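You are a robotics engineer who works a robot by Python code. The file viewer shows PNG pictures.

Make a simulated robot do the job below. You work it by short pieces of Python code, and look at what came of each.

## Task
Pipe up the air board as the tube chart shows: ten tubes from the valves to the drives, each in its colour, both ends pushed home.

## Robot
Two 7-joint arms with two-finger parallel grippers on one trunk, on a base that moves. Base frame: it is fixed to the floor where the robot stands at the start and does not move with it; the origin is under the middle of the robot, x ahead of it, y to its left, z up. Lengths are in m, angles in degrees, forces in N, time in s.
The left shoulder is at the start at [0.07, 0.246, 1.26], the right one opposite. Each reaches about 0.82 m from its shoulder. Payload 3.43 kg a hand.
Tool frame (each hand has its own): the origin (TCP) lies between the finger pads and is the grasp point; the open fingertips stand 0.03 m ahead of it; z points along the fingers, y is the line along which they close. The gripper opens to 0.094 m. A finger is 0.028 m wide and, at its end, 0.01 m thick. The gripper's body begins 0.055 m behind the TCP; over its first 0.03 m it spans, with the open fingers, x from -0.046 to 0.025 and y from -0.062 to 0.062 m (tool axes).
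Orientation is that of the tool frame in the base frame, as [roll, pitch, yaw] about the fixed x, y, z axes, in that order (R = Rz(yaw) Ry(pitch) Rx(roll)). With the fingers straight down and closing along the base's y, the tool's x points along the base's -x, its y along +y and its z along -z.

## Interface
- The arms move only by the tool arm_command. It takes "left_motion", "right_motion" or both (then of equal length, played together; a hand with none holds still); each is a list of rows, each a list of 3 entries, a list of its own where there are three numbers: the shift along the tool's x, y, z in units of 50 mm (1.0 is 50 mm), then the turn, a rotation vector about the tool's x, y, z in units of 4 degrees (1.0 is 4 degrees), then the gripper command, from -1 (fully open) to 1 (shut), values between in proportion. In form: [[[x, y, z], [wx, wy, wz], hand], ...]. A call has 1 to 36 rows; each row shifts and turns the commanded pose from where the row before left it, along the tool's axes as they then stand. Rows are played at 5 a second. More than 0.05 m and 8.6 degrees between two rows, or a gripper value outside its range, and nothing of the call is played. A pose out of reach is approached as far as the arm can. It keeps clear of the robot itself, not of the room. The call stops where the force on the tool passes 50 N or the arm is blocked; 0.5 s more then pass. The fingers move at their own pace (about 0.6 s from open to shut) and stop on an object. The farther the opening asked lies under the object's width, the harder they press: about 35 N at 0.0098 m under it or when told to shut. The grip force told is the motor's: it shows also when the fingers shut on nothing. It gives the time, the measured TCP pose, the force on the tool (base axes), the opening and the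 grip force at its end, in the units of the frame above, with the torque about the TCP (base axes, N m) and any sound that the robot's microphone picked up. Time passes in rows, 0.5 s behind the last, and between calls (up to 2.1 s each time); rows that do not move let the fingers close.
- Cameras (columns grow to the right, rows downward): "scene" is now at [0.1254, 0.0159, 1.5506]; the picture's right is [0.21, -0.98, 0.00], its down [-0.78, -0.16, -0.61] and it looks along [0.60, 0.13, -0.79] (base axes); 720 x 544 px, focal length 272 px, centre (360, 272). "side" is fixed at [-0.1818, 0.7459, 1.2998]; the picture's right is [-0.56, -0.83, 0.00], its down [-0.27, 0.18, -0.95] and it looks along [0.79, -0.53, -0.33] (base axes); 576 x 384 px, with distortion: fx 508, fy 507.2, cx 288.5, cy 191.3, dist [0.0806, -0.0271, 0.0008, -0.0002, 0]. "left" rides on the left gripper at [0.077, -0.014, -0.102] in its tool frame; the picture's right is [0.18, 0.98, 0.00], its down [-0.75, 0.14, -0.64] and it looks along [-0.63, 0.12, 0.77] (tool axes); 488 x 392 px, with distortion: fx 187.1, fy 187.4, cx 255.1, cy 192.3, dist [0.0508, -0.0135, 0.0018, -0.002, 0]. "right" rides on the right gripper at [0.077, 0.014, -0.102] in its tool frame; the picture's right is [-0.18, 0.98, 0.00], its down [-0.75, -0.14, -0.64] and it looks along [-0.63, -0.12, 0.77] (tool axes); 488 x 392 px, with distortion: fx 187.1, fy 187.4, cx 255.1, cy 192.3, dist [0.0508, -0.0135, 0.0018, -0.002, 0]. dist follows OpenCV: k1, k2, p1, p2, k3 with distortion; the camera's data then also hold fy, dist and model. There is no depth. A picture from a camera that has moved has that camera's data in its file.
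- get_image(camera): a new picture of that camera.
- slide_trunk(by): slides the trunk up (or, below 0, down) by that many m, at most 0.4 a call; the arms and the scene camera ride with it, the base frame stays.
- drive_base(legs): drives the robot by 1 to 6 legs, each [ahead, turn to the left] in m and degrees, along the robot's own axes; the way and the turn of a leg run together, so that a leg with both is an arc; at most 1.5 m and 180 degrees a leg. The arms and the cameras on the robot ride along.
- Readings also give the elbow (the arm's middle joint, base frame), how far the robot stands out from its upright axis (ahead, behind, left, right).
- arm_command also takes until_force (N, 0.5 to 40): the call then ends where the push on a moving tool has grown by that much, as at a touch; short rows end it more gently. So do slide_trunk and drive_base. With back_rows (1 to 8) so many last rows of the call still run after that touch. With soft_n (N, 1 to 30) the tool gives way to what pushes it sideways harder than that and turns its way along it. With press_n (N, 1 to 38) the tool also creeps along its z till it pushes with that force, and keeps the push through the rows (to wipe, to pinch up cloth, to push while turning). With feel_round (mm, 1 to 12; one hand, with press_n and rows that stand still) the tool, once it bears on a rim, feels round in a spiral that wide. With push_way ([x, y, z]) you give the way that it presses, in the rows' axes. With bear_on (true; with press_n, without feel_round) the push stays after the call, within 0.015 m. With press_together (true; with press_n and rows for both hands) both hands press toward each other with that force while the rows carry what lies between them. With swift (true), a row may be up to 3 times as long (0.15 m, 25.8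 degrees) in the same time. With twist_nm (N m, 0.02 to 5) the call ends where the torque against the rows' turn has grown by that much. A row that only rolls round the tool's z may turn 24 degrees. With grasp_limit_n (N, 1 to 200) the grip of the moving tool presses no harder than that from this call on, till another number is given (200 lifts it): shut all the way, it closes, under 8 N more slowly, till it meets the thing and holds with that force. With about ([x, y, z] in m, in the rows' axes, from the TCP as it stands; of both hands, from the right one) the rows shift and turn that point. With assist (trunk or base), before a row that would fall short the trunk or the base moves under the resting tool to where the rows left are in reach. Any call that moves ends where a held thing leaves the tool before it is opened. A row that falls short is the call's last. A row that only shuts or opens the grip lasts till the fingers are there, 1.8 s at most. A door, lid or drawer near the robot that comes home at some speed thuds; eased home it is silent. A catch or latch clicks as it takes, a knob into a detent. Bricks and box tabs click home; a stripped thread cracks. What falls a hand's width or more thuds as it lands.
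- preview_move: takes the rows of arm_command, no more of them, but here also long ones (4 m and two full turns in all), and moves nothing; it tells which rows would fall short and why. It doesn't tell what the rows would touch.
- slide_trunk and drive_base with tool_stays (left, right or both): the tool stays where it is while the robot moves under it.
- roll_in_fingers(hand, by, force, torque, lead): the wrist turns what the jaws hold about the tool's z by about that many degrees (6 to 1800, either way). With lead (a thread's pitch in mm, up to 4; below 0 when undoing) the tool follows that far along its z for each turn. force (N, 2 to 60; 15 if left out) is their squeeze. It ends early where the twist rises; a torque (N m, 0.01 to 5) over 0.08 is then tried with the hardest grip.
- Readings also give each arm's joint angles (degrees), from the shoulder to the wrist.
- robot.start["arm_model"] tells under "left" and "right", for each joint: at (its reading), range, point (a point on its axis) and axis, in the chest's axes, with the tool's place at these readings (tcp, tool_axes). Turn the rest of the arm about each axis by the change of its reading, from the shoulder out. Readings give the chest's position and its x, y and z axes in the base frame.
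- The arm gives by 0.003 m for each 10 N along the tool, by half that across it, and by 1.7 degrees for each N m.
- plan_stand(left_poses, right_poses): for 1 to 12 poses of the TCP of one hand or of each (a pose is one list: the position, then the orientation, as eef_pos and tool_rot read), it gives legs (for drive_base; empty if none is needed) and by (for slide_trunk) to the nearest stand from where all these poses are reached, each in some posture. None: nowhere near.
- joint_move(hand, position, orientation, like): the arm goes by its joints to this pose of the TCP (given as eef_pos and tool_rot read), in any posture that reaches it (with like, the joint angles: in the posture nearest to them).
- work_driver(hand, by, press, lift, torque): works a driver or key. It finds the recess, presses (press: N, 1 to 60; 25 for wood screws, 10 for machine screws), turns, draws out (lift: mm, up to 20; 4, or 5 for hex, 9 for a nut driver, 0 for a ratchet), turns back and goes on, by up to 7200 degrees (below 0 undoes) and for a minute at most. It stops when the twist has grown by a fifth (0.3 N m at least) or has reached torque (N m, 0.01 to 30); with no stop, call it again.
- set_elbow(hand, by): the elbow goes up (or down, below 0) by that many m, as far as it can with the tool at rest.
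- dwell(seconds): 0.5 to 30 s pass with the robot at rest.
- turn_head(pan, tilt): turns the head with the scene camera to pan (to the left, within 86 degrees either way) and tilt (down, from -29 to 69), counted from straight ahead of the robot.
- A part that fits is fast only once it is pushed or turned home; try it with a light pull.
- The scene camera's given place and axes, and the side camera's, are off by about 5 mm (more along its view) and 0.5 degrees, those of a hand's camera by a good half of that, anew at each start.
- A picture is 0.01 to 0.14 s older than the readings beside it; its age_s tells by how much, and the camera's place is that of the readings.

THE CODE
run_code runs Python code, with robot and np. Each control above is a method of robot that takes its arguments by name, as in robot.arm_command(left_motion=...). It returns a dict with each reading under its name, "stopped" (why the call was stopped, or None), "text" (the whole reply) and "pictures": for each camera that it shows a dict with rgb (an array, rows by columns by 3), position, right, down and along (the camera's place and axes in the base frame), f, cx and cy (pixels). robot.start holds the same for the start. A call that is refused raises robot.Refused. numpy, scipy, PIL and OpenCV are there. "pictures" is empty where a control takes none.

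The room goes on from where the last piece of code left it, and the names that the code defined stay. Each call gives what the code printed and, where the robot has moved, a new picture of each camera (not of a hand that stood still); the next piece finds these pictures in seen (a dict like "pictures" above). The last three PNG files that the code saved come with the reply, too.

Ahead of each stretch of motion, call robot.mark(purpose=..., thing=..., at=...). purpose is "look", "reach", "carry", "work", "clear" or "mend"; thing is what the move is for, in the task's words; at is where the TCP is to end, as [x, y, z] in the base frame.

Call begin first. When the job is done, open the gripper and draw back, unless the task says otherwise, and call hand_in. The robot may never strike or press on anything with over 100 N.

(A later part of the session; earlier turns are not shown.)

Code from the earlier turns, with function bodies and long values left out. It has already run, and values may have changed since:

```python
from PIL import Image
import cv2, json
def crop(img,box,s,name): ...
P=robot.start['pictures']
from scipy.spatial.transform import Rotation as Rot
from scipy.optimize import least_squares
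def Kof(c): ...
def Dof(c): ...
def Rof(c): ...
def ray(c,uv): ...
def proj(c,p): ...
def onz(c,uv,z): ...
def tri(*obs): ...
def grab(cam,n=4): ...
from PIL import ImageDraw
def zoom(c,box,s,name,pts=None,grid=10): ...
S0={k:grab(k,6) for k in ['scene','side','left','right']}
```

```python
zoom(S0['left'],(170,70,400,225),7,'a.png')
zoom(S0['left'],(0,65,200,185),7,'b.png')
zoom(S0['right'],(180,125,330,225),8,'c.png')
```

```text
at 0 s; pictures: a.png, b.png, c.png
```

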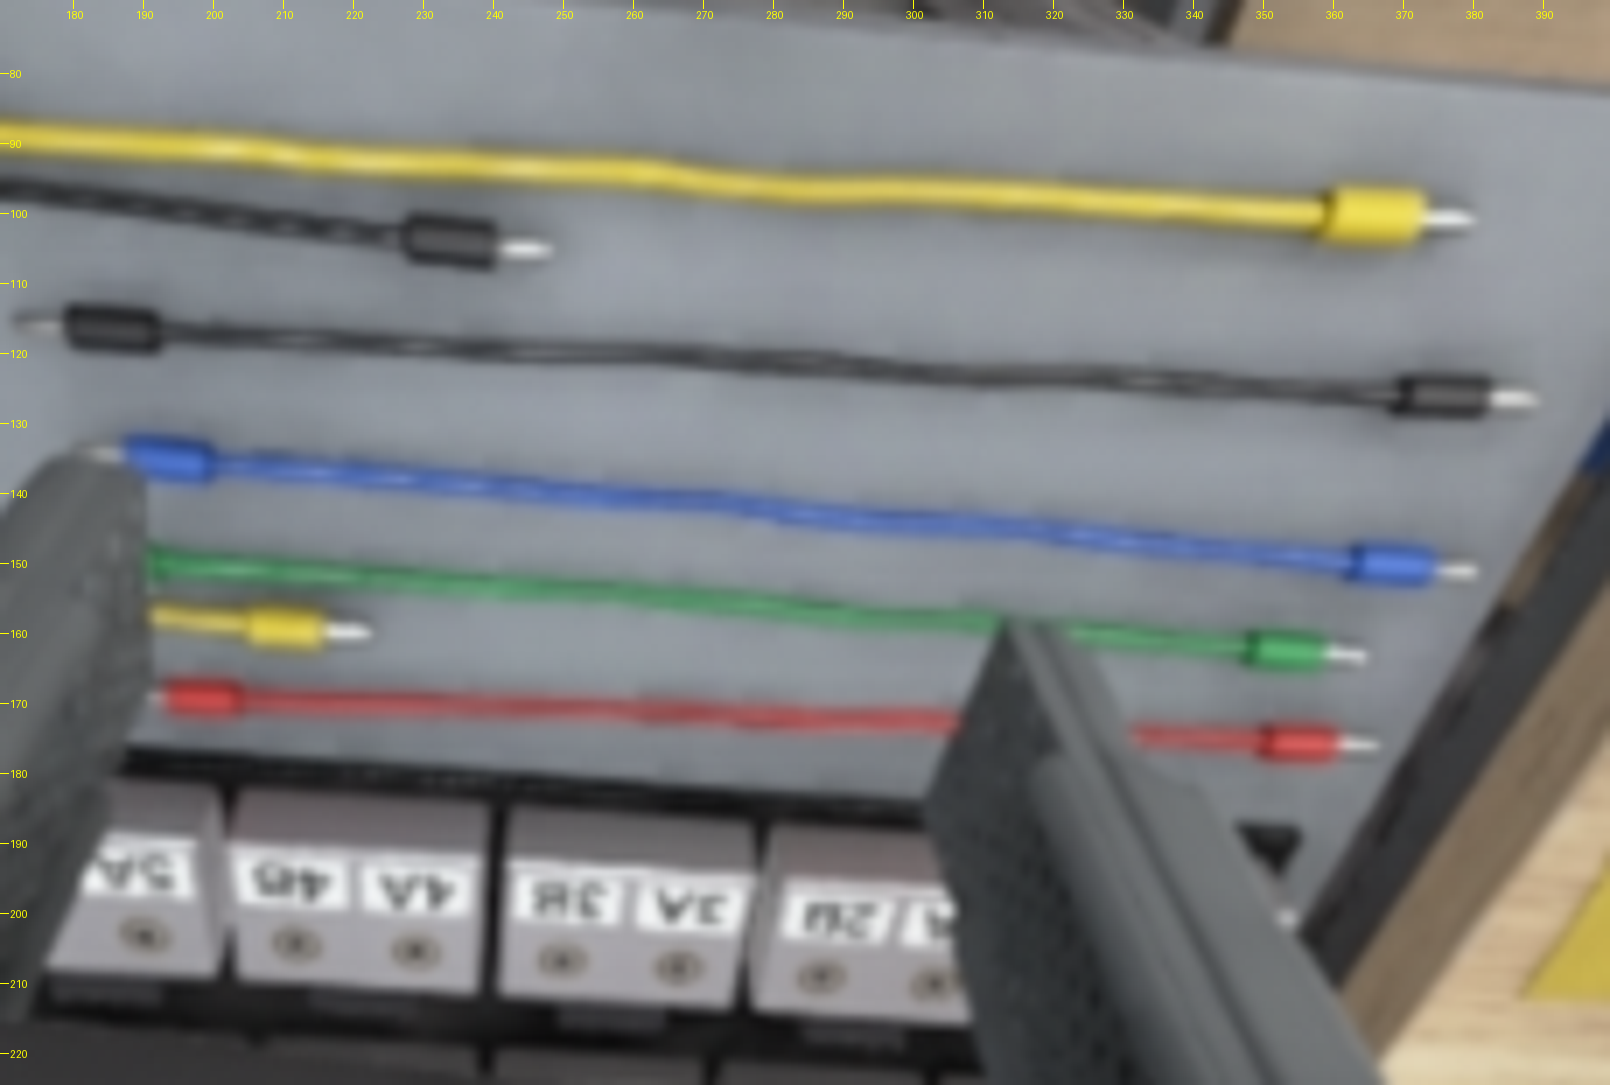

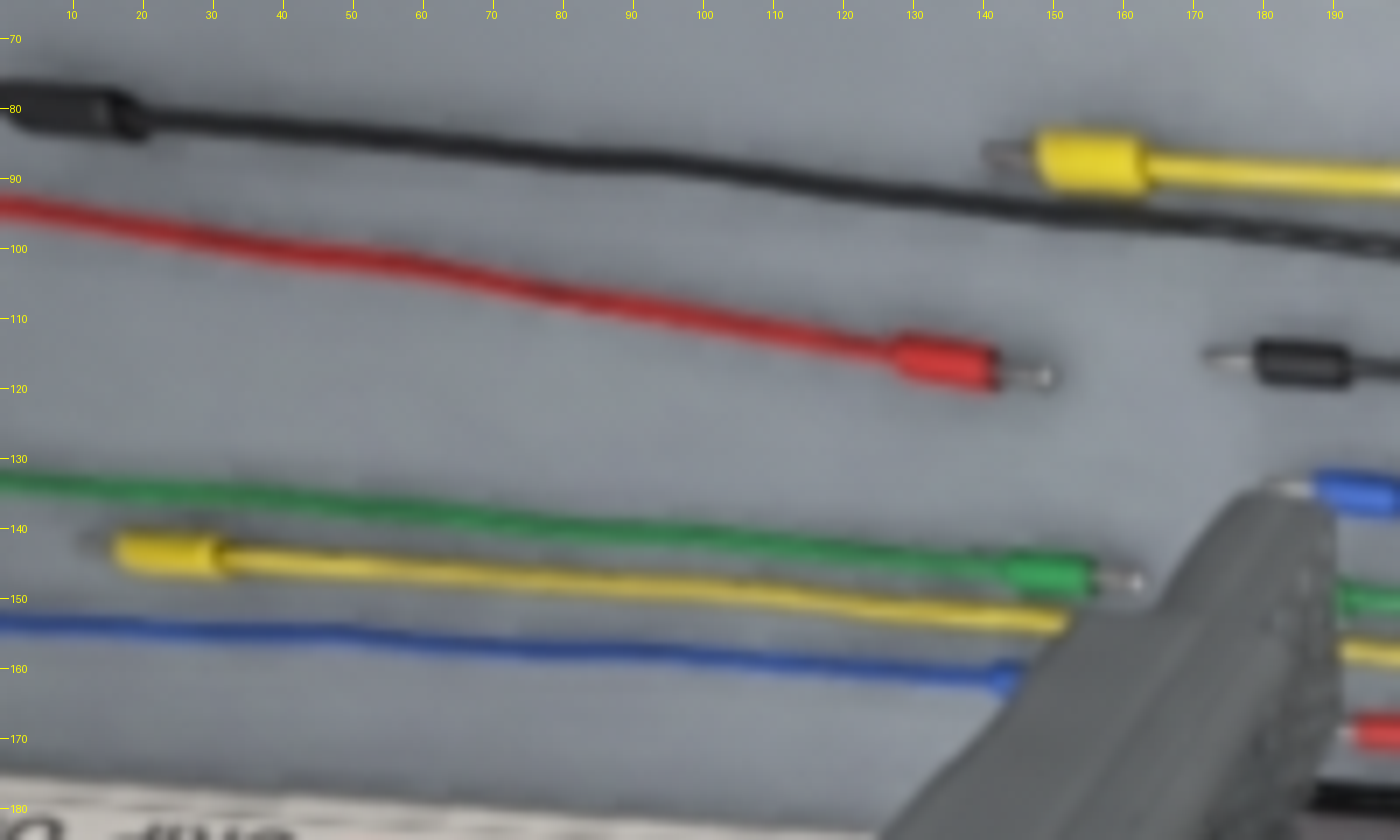

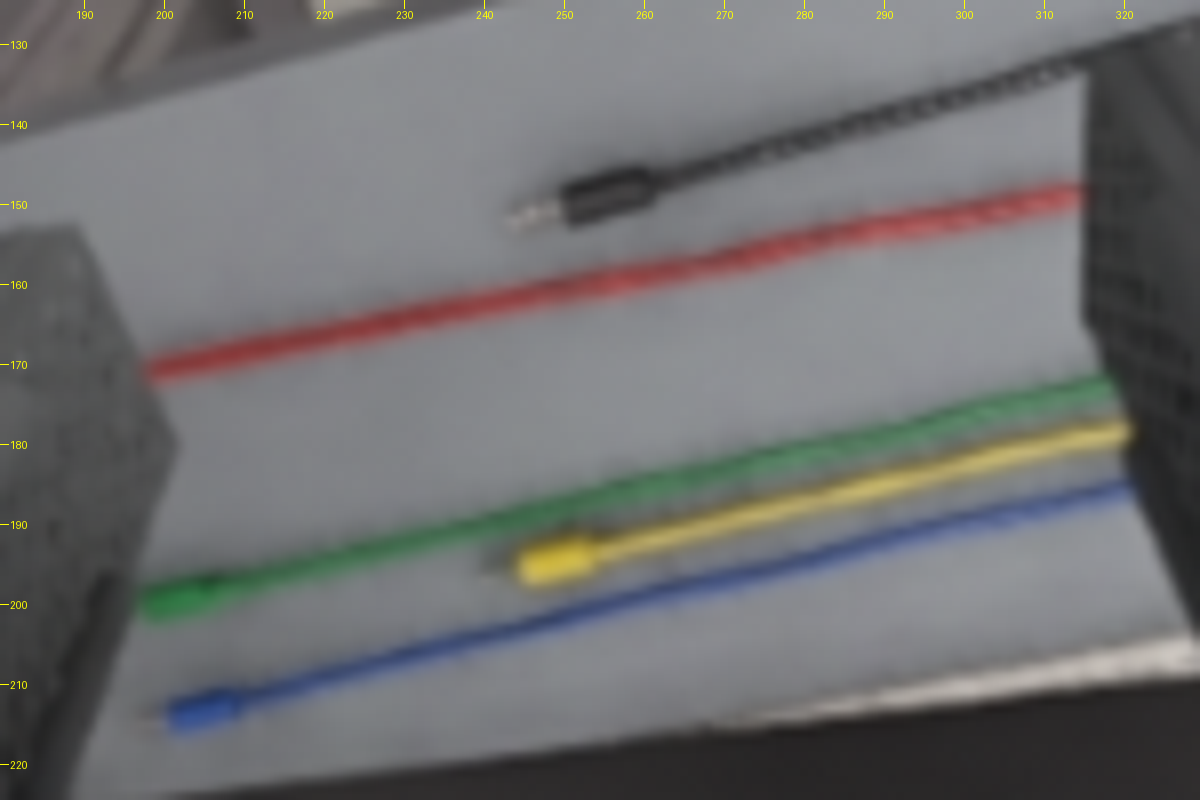

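```python
OBS=[]
def add(cam,box,s,d):
    for k,(X,Y) in d.items(): OBS.append((cam,k,np.array([box[0]+X/s-.5,box[1]+Y/s-.5])))
add('scene',(230,200),9,{'STOP OUT':(610,148),'SWING IN':(734,156),'SWING OUT':(834,165),'GRIP IN':(966,174),'GRIP OUT':(1075,183),'CLAMP IN':(1201,193),'CLAMP OUT':(1309,201),'3B':(777,433),'4A':(912,444),'4B':(1022,456),'5A':(1164,468),'5B':(1275,479)})
add('side',(70,175),6,{'LIFT IN':(174,308),'LIFT OUT':(299,278),'STOP IN':(444,243),'STOP OUT':(557,214),'SWING IN':(686,182),'SWING OUT':(787,158),'GRIP IN':(903,128),'GRIP OUT':(994,105),'CLAMP IN':(1100,79),'CLAMP OUT':(1182,58),'1A':(342,497),'1B':(472,459),'2A':(626,412),'2B':(742,378),'3A':(877,339),'3B':(980,308),'4A':(1101,272),'4B':(1193,245),'5A':(1302,212),'5B':(1386,187),'r1L':(441,733),'g1L':(565,759)})
add('right',(300,60),7,{'4A':(926,992),'3B':(1112,960),'3A':(1271,934),'GRIP IN':(864,1269),'SWING OUT':(1026,1249),'SWING IN':(1161,1229),'y1R':(550,350),'k2L':(1143,232),'k1R':(697,466),'b1R':(714,570),'g1R':(622,688),'y2L':(792,698),'r1R':(668,797),'r2L':(328,584)})
add('left',(170,70),7,{'5A':(145,936),'4B':(296,944),'4A':(415,951),'3B':(562,960),'3A':(679,968),'2B':(821,976),'2A':(936,984),'y1L':(1374,216),'k2L':(450,241),'k1R':(113,329),'k1L':(1444,396),'b1R':(169,459),'b1L':(1393,566),'g1L':(1287,651),'y2L':(285,629),'r1R':(204,699),'r1L':(1300,744)})
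add('left',(0,65),7,{'y1R':(1092,163),'r2L':(946,364),'g2L':(1050,575),'y2R':(168,555)})
add('scene',(210,255),9,{'r1L':(260,128),'g1L':(275,207),'b1L':(188,275),'k1L':(157,401),'y1L':(224,525),'r1R':(1257,191),'y2L':(1167,249),'g1R':(1297,310),'b1R':(1229,385),'k1R':(1243,478),'k2L':(954,531),'y1R':(1354,611)})
add('scene',(360,255),9,{'b2L':(216,242),'g2L':(166,328),'r2L':(182,482),'k2R':(760,653),'r2R':(1356,674)})
add('side',(290,175),7,{'r1R':(94,433),'y2L':(85,490),'g1R':(250,466),'b1R':(283,522),'k1R':(393,554),'k2L':(236,690),'y1R':(612,565),'b2L':(366,354),'g2L':(424,404),'r2L':(590,456),'y2R':(864,215),'b2R':(1020,115),'g2R':(1114,155),'r2R':(1337,211),'k2R':(1065,349)})
add('right',(180,125),8,{'k2R':(608,196),'y2R':(556,560),'g2R':(180,598),'b2R':(203,711)})
add('side',(60,70),3,{'b1L':(309,731),'k1L':(373,764),'y1L':(488,770)})
VAL=[f'{i}{a}' for i in range(1,6) for a in 'AB']
DRV=[f'{n} {a}' for n in ['LIFT','STOP','SWING','GRIP','CLAMP'] for a in ['IN','OUT']]
ENDS=[c+n+e for c in 'rgbky' for n in '12' for e in 'LR']
def ports(b):
    x0,y0,zv,yaw,pb,pp,dx,dy,zd=b
    ex=np.array([np.cos(yaw),np.sin(yaw),0]);ey=np.array([-np.sin(yaw),np.cos(yaw),0]);o={}
    for i in range(10):
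        t=-((i//2-2)*pb+(i%2-.5)*pp)
        o[VAL[i]]=np.array([x0,y0,zv])+ey*t
        o[DRV[i]]=np.array([x0,y0,zd])+ey*(t+dy)+ex*dx
    return o
def adj(c,d):
    c=dict(c);R=Rof(c)@Rot.from_rotvec(d[3:]).as_matrix()
    c['position']=np.array(c['position'])+Rof(c)@d[:3];c['right'],c['down'],c['along']=R.T;return c
CN=['scene','side','left','right']
def unpack(x):
    pts=ports(x[:9]);
    for i,e in enumerate(ENDS): pts[e]=np.array([x[10+2*i],x[11+2*i],x[9]])
    cams={n:adj(S0[n],x[50+6*i:56+6*i]) for i,n in enumerate(CN)}
    return pts,cams
def res(x):
    pts,cams=unpack(x);r=[]
    for c,k,uv in OBS: r+=list((proj(cams[c],pts[k])-uv)/0.3)
    for i,n in enumerate(CN):
        s=1 if i<2 else .55
        r+=list(x[50+6*i:56+6*i]/(s*np.array([.004,.004,.007,.007,.007,.007])))
    return np.array(r)
x0=np.r_[.65,.24,.92,0,.08,.035,.08,0,.93,.89,np.tile([.5,.1],20),np.zeros(24)]
sol=least_squares(res,x0,x_scale=.01);X0=sol.x
PT,CAM0=unpack(X0)
print(X0[:10],np.degrees(X0[3]),np.sqrt(np.mean(sol.fun**2)));print(X0[50:].reshape(4,6))
cov=np.linalg.inv(sol.jac.T@sol.jac);print(np.sqrt(np.diag(cov))[:10])
for k,v in PT.items(): print(k,v)
for t in [c+n for c in 'rgbky' for n in '12']: print(t,np.linalg.norm(PT[t+'L']-PT[t+'R']))
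for c,k,uv in OBS:
    e=proj(CAM0[c],PT[k])-uv
    if abs(e).max()>.5: print(c,k,e)
```

```text
[ 0.6967  0.309   0.8889  0.0979  0.0933  0.0418  0.1285 -0.0002  0.9087  0.8568] 5.611873680716151 0.5093857810960253
[[ 0.0029  0.0005 -0.005   0.0068 -0.0024 -0.0048]
 [-0.0021 -0.0031  0.0056  0.0018  0.0073 -0.0001]
 [ 0.0016 -0.0018 -0.0005 -0.0025  0.0004  0.002 ]
 [-0.0002  0.0008  0.0019  0.0003 -0.0011 -0.0032]]
[0.0032 0.0021 0.0031 0.0031 0.0006 0.0003 0.0009 0.0004 0.0031 0.0031]
1A [0.6764 0.5156 0.8889]
LIFT IN [0.8043 0.528  0.9087]
1B [0.6805 0.4741 0.8889]
LIFT OUT [0.8084 0.4864 0.9087]
2A [0.6855 0.4227 0.8889]
STOP IN [0.8135 0.4351 0.9087]
2B [0.6896 0.3812 0.8889]
STOP OUT [0.8175 0.3935 0.9087]
3A [0.6947 0.3298 0.8889]
SWING IN [0.8226 0.3422 0.9087]
3B [0.6988 0.2883 0.8889]
SWING OUT [0.8267 0.3006 0.9087]
4A [0.7038 0.2369 0.8889]
GRIP IN [0.8317 0.2493 0.9087]
4B [0.7079 0.1954 0.8889]
GRIP OUT [0.8358 0.2077 0.9087]
5A [0.7129 0.144  0.8889]
CLAMP IN [0.8408 0.1564 0.9087]
5B [0.717  0.1025 0.8889]
CLAMP OUT [0.8449 0.1148 0.9087]
r1L [0.5829 0.5204 0.8568]
r1R [0.632  0.1571 0.8568]
r2L [0.5352 0.042  0.8568]
r2R [ 0.5455 -0.3258  0.8568]
g1L [0.5505 0.4974 0.8568]
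g1R [0.586  0.1323 0.8568]
g2L [0.5938 0.0577 0.8568]
g2R [ 0.6278 -0.307   0.8568]
b1L [0.517  0.5125 0.8568]
b1R [0.5507 0.1479 0.8568]
b2L [0.6339 0.0466 0.8568]
b2R [ 0.6797 -0.3175  0.8568]
k1L [0.4682 0.4973 0.8568]
k1R [0.5172 0.1343 0.8568]
k2L [0.4773 0.2213 0.8568]
k2R [ 0.5132 -0.1443  0.8568]
y1L [0.4297 0.4523 0.8568]
y1R [0.4777 0.0881 0.8568]
y2L [0.6002 0.1828 0.8568]
y2R [ 0.6349 -0.1836  0.8568]
r1 0.36657716868235357
r2 0.36789029815653285
g1 0.36690219286702125
g2 0.36622359381895636
b1 0.3662047671974195
b2 0.36695168580302223
k1 0.3662340691714153
k2 0.3673331078230728
y1 0.3673560745563862
y2 0.368059120912259
scene SWING OUT [ 0.5202 -0.1281]
at 0 s; pictures: none, as the robot has not moved
```

```python
zoom(S0['scene'],(130,280,570,500),3.6,'a.png',grid=20)
zoom(S0['side'],(270,0,400,170),8,'b.png')
zoom(S0['scene'],(100,140,330,300),6,'c.png')
```

```text
at 0 s; pictures: a.png, b.png, c.png
```

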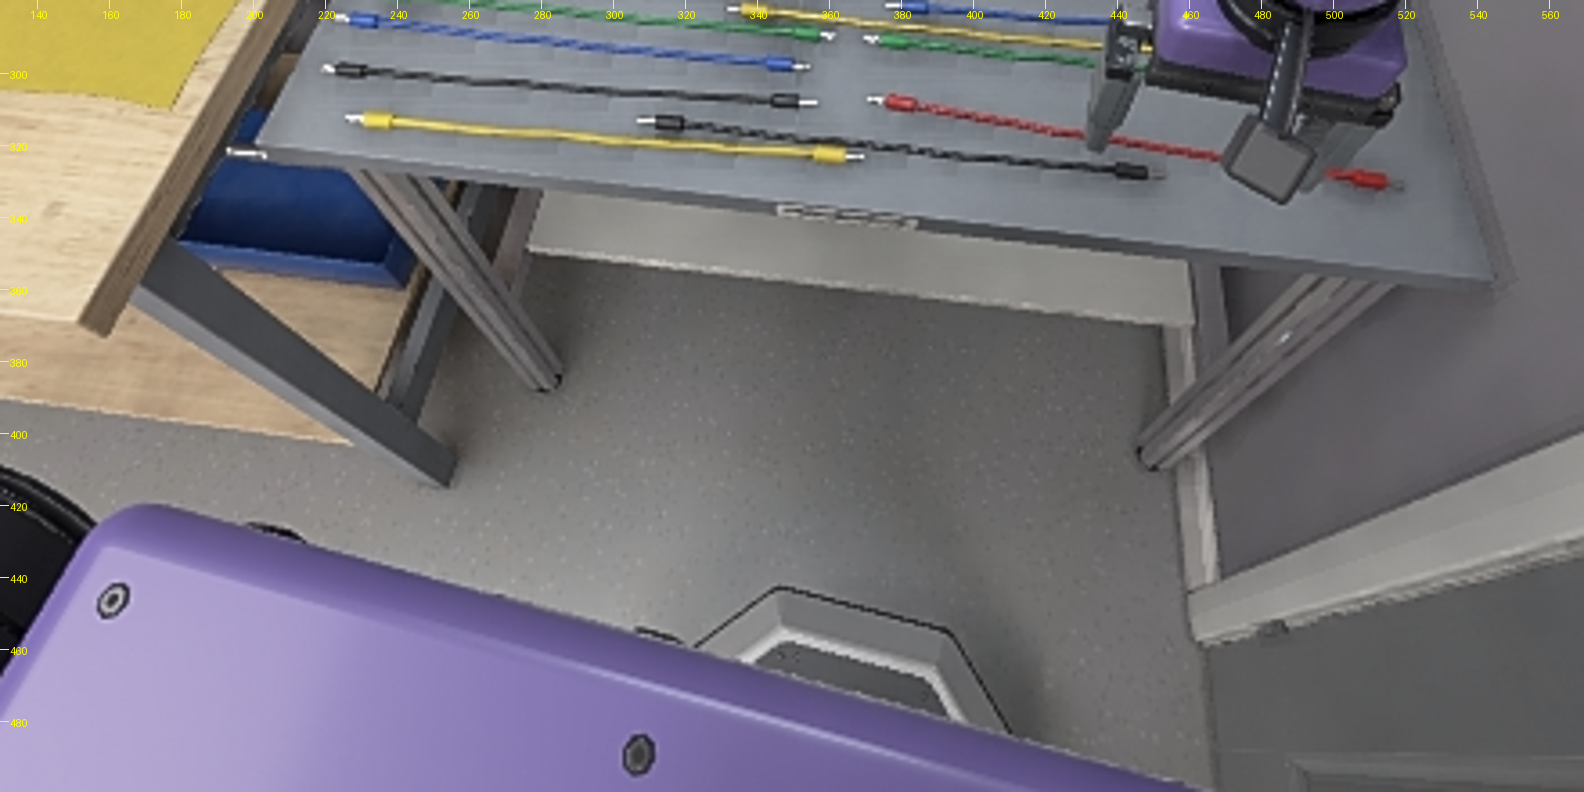

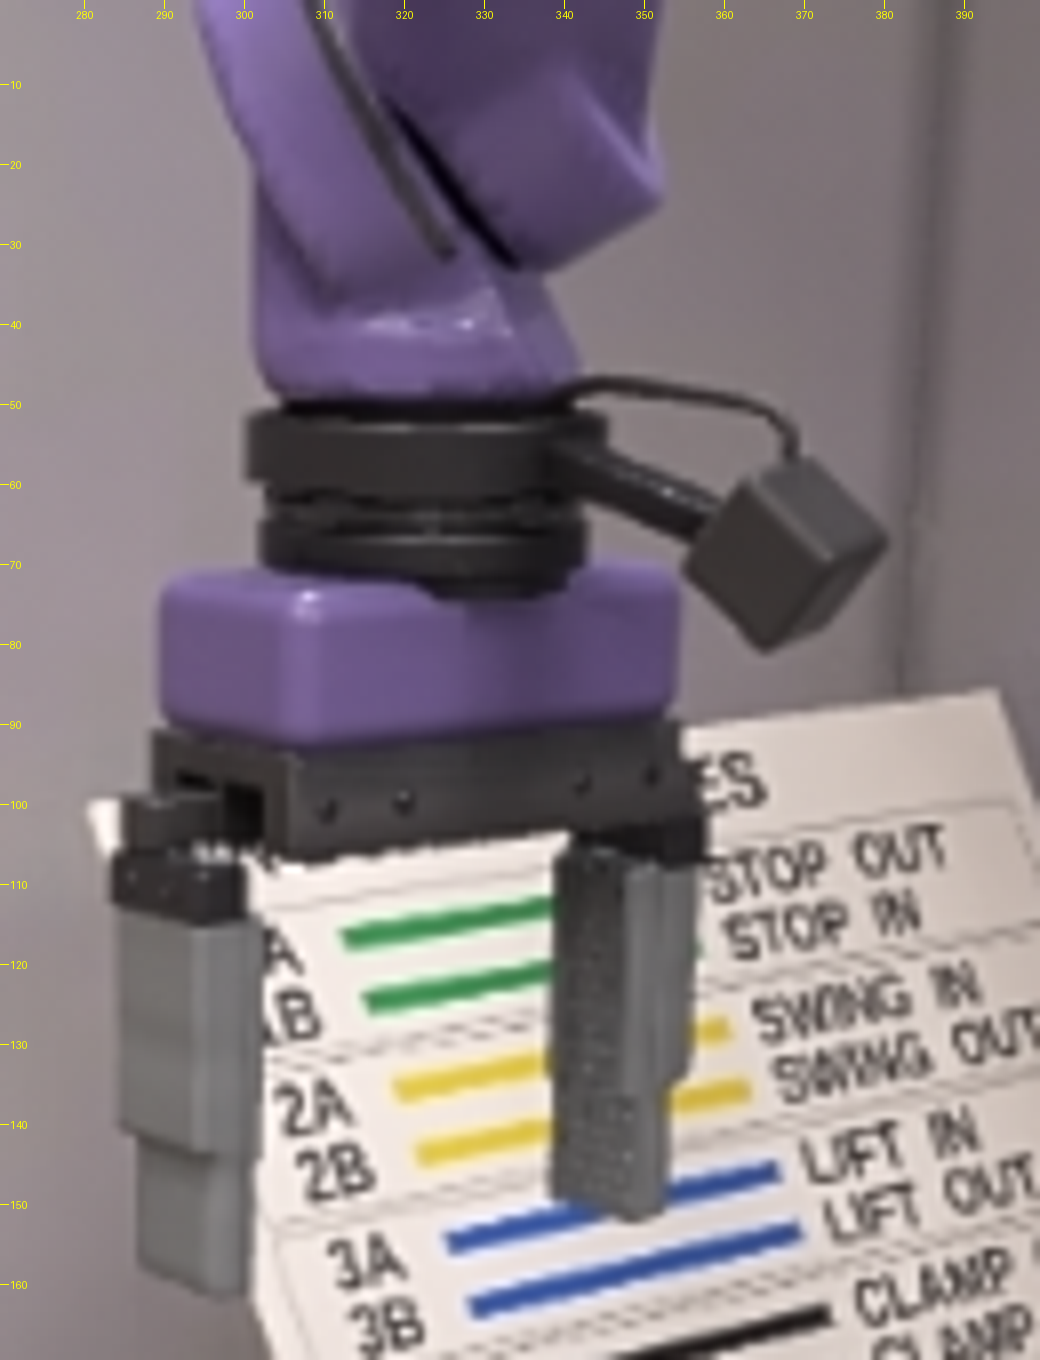

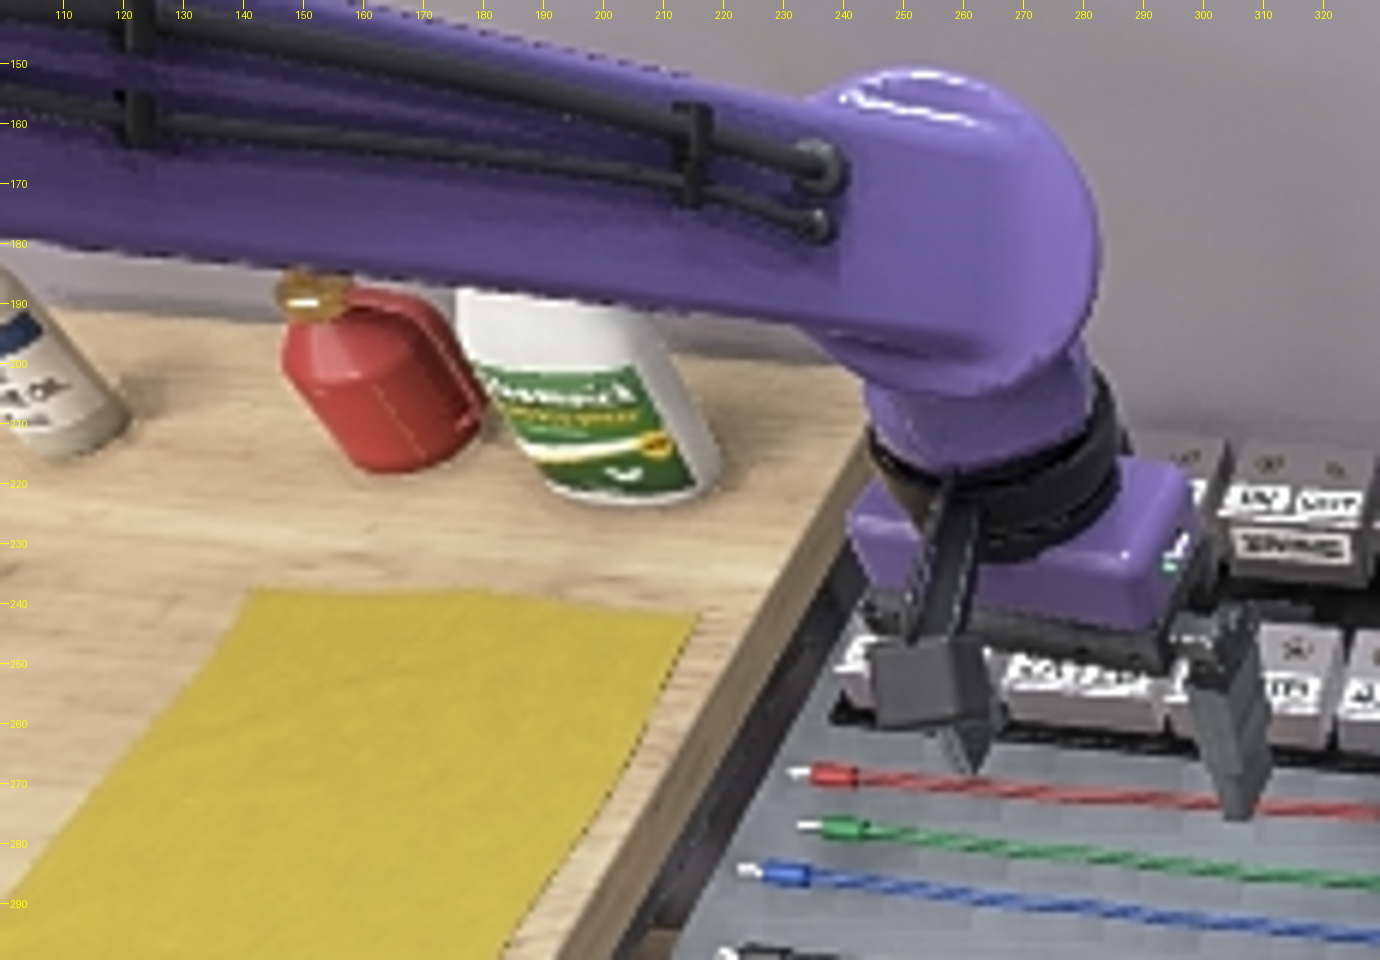

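```python
zoom(S0['side'],(0,0,576,384),2.7,'a.png',grid=20)
zoom(S0['right'],(0,0,488,260),3,'b.png',grid=20)
zoom(S0['left'],(0,0,488,392),3,'c.png',grid=20)
```

```text
at 0 s; pictures: a.png, b.png, c.png
```

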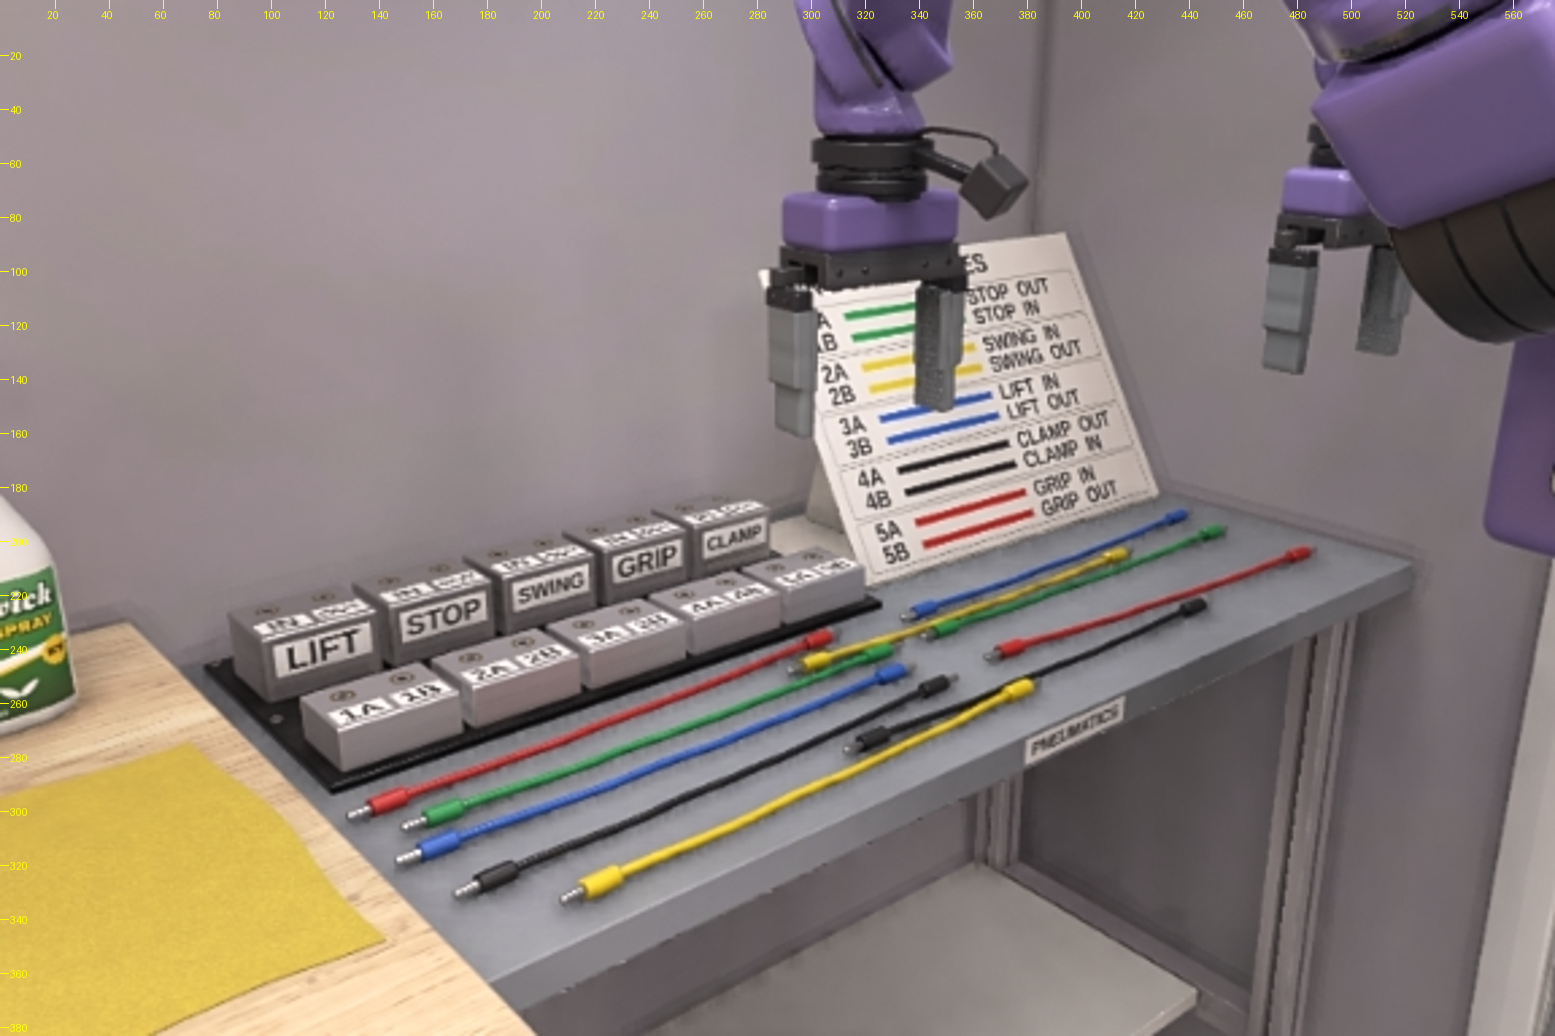

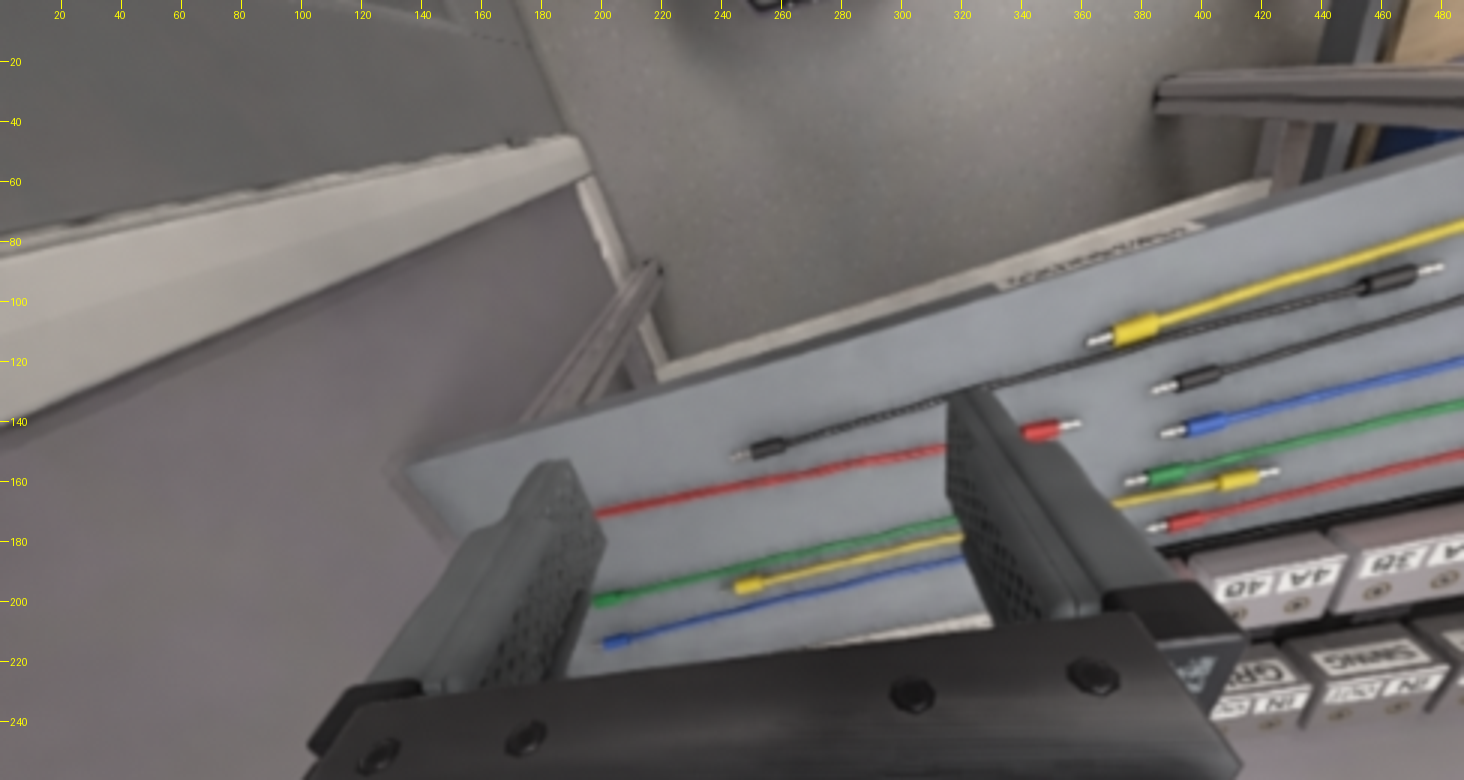

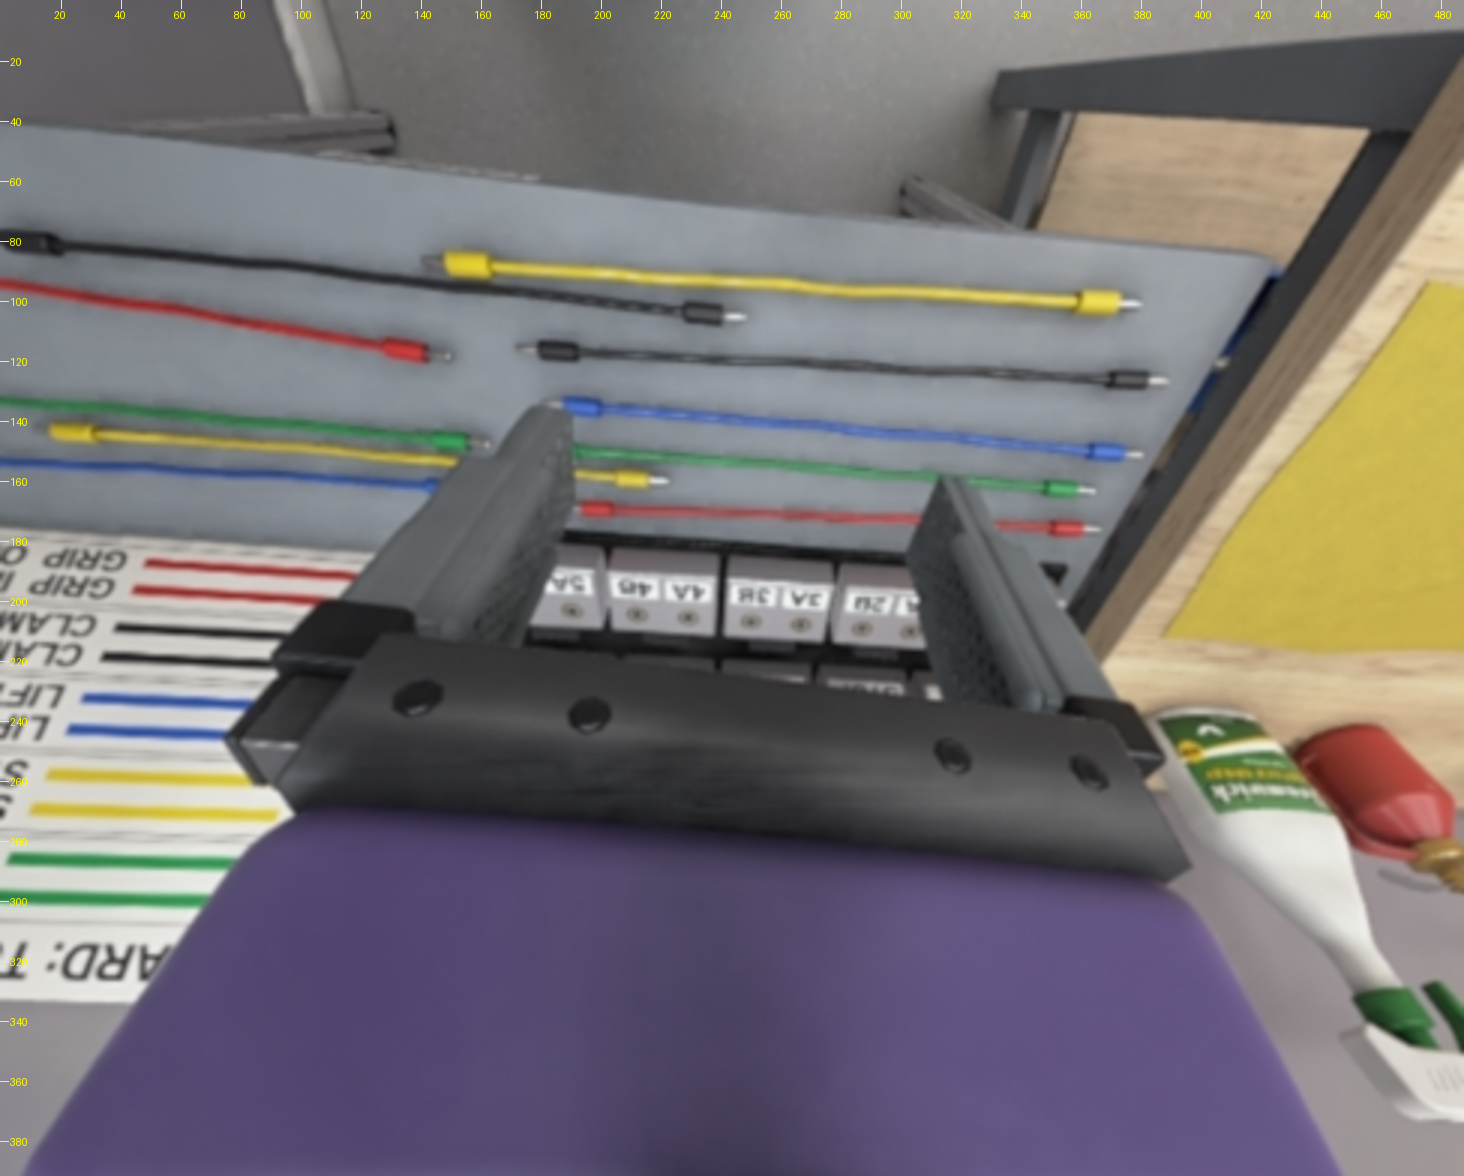

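```python
sc,sd,lf,rt=[CAM0[n] for n in CN]
def Z(box,s,X,Y): return np.array([box[0]+X/s-.5,box[1]+Y/s-.5])
A=lambda X,Y:Z((130,280),3.6,X,Y); Sd=lambda X,Y:Z((0,0),2.7,X,Y); Lf=lambda X,Y:Z((0,0),3,X,Y); C=lambda X,Y:Z((100,140),6,X,Y)
YAW=X0[3]; EX=np.array([np.cos(YAW),np.sin(YAW),0]);EY=np.array([-np.sin(YAW),np.cos(YAW),0]);EZ=np.array([0,0,1.])
B=lambda p:np.array([p@EX,p@EY,p[2]])
def show(n,p): print(n,p,'board',B(p))
show('table FL',onz(sc,A(256,141),.85));show('table FR',onz(sc,A(1497,280),.85));show('tableFR side',onz(sd,Sd(1413,562),.85))
show('leg L',onz(sc,A(547,385),0));show('leg R',onz(sc,A(1150,460),0));show('bench leg',onz(sc,A(448,488),0))
p,e=tri((sc,A(1195,321)),(sd,Sd(1197,990)));show('shelf FR',p);print(e)
p,e=tri((sc,C(698,615)),(sd,Sd(192,744)),(lf,Lf(1163,636)));show('cloth corner',p);print(e);zb=p[2]
show('bench front corner',onz(sc,A(78,320),zb));show('bench back corner',onz(sd,Sd(131,623),zb))
show('bottle',onz(sc,C(640,505),zb));show('bottle r',onz(sc,C(722,465),zb));show('bottle side',onz(sd,Sd(77,690),zb))
for z in (.1,.2,.3): show('base',onz(sc,A(865,610),z))
D=lambda X,Y:Z((200,150),4,X,Y)
p,e=tri((sc,D(781,78)),(sd,Sd(758,272)));show('chart TL',p);print(e)
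p,e=tri((sc,D(1376,121)),(sd,Sd(1066,233)));show('chart TR',p);print(e)
p,e=tri((sc,D(741,461)),(sd,Sd(868,586)));show('chart BL',p);print(e)
show('chart BR',onz(sd,Sd(1160,495),.85))
show('plate FL',onz(sd,Sd(332,791),.85));show('plate BL',onz(sd,Sd(204,667),.856));show('plate FR',onz(sd,Sd(883,603),.85))
show('table back',onz(sd,Sd(790,512),.85))
show('door frame',onz(sc,A(1197,640),0))
for k in ['1A','5B','LIFT IN','CLAMP OUT']+ENDS: show(k,PT[k])
```

```text
table FL [0.3942 0.5425 0.85  ] board [0.4454 0.5014 0.85  ]
table FR [ 0.485  -0.4104  0.85  ] board [ 0.4426 -0.4558  0.85  ]
tableFR side [ 0.486  -0.4092  0.85  ] board [ 0.4437 -0.4548  0.85  ]
leg L [0.4434 0.5187 0.    ] board [0.492  0.4729 0.    ]
leg R [ 0.5316 -0.3758  0.    ] board [ 0.4923 -0.426   0.    ]
bench leg [0.2815 0.6026 0.    ] board [0.3391 0.5722 0.    ]
shelf FR [ 0.6198 -0.3486  0.3212] board [ 0.5827 -0.4075  0.3212]
[array([0.1, 0.3]), array([-0.4, -0.2])]
cloth corner [0.6414 0.6152 0.9006] board [0.6985 0.5496 0.9006]
[array([0. , 0.4]), array([-0.3, -0.3]), array([-0.1,  0.2])]
bench front corner [0.2301 0.5448 0.9006] board [0.2823 0.5196 0.9006]
bench back corner [0.8574 0.6086 0.9006] board [0.9128 0.5219 0.9006]
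bottle [0.7172 0.6972 0.9006] board [0.782  0.6237 0.9006]
bottle r [0.7598 0.6686 0.9006] board [0.8215 0.591  0.9006]
bottle side [0.759  0.6581 0.9006] board [0.8197 0.5807 0.9006]
base [ 0.2549 -0.0055  0.1   ] board [ 0.2532 -0.0304  0.1   ]
base [ 0.2458 -0.0043  0.2   ] board [ 0.2442 -0.0283  0.2   ]
base [ 0.2367 -0.003   0.3   ] board [ 0.2353 -0.0262  0.3   ]
chart TL [0.8557 0.0667 1.1112] board [ 0.8581 -0.0173  1.1112]
[array([0.1, 0.2]), array([-0.1, -0.2])]
chart TR [ 0.8876 -0.3477  1.1128] board [ 0.8494 -0.4328  1.1128]
[array([0.1, 0.3]), array([-0.2, -0.2])]
chart BL [0.7023 0.0533 0.8564] board [ 0.7041 -0.0157  0.8564]
[array([0., 0.]), array([-0., -0.])]
chart BR [ 0.7498 -0.3743  0.85  ] board [ 0.7096 -0.4459  0.85  ]
plate FL [0.6272 0.5414 0.85  ] board [0.6772 0.4774 0.85  ]
plate BL [0.8526 0.566  0.856 ] board [0.9038 0.4799 0.856 ]
plate FR [0.6762 0.0569 0.85  ] board [ 0.6786 -0.0095  0.85  ]
table back [ 0.9217 -0.0156  0.85  ] board [ 0.9158 -0.1057  0.85  ]
door frame [ 0.3241 -0.4396  0.    ] board [ 0.2796 -0.4692  0.    ]
1A [0.6764 0.5156 0.8889] board [0.7236 0.447  0.8889]
5B [0.717  0.1025 0.8889] board [0.7236 0.0319 0.8889]
LIFT IN [0.8043 0.528  0.9087] board [0.8521 0.4468 0.9087]
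CLAMP OUT [0.8449 0.1148 0.9087] board [0.8521 0.0317 0.9087]
r1L [0.5829 0.5204 0.8568] board [0.631  0.4609 0.8568]
r1R [0.632  0.1571 0.8568] board [0.6443 0.0946 0.8568]
r2L [0.5352 0.042  0.8568] board [ 0.5367 -0.0106  0.8568]
r2R [ 0.5455 -0.3258  0.8568] board [ 0.5111 -0.3776  0.8568]
g1L [0.5505 0.4974 0.8568] board [0.5965 0.4412 0.8568]
g1R [0.586  0.1323 0.8568] board [0.5962 0.0743 0.8568]
g2L [0.5938 0.0577 0.8568] board [ 0.5966 -0.0007  0.8568]
g2R [ 0.6278 -0.307   0.8568] board [ 0.5948 -0.3669  0.8568]
b1L [0.517  0.5125 0.8568] board [0.5647 0.4595 0.8568]
b1R [0.5507 0.1479 0.8568] board [0.5625 0.0933 0.8568]
b2L [0.6339 0.0466 0.8568] board [ 0.6355 -0.0156  0.8568]
b2R [ 0.6797 -0.3175  0.8568] board [ 0.6454 -0.3824  0.8568]
k1L [0.4682 0.4973 0.8568] board [0.5146 0.4491 0.8568]
k1R [0.5172 0.1343 0.8568] board [0.5278 0.0831 0.8568]
k2L [0.4773 0.2213 0.8568] board [0.4966 0.1736 0.8568]
k2R [ 0.5132 -0.1443  0.8568] board [ 0.4966 -0.1938  0.8568]
y1L [0.4297 0.4523 0.8568] board [0.4719 0.4081 0.8568]
y1R [0.4777 0.0881 0.8568] board [0.484  0.0409 0.8568]
y2L [0.6002 0.1828 0.8568] board [0.6152 0.1233 0.8568]
y2R [ 0.6349 -0.1836  0.8568] board [ 0.6139 -0.2448  0.8568]
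at 0 s; pictures: none, as the robot has not moved
```

```python
def Rrpy(r): return Rot.from_euler('xyz',r,degrees=True).as_matrix()
ST=robot.start
def pose(h,st=None):
    st=st or ST; return np.array(st[h+'_eef_pos'],float),Rrpy(st[h+'_tool_rot'])
def fingerpts(w):
    return np.array([[x,s*(w/2+t),z] for s in(1,-1) for x in(.014,-.014) for t in (0,.01) for z in (.03,)]+[[x,s*w/2,z] for s in(1,-1) for x in(.014,-.014) for z in (0,-.03)])
p,R=pose('left')
body=np.array([[x,y,z] for x in(.025,-.025,-.046) for y in(.062,-.062) for z in(-.055,-.085)])
zoom(lf,(130,120,370,230),6,'a.png',pts=proj(lf,p+fingerpts(.094)@R.T))
zoom(sd,(270,30,400,170),8,'b.png',pts=proj(sd,p+np.r_[fingerpts(.094),body]@R.T))
p,R=pose('right')
zoom(rt,(130,110,370,230),6,'c.png',pts=proj(rt,p+fingerpts(.094)@R.T))
```

```text
at 0 s; pictures: a.png, b.png, c.png
```

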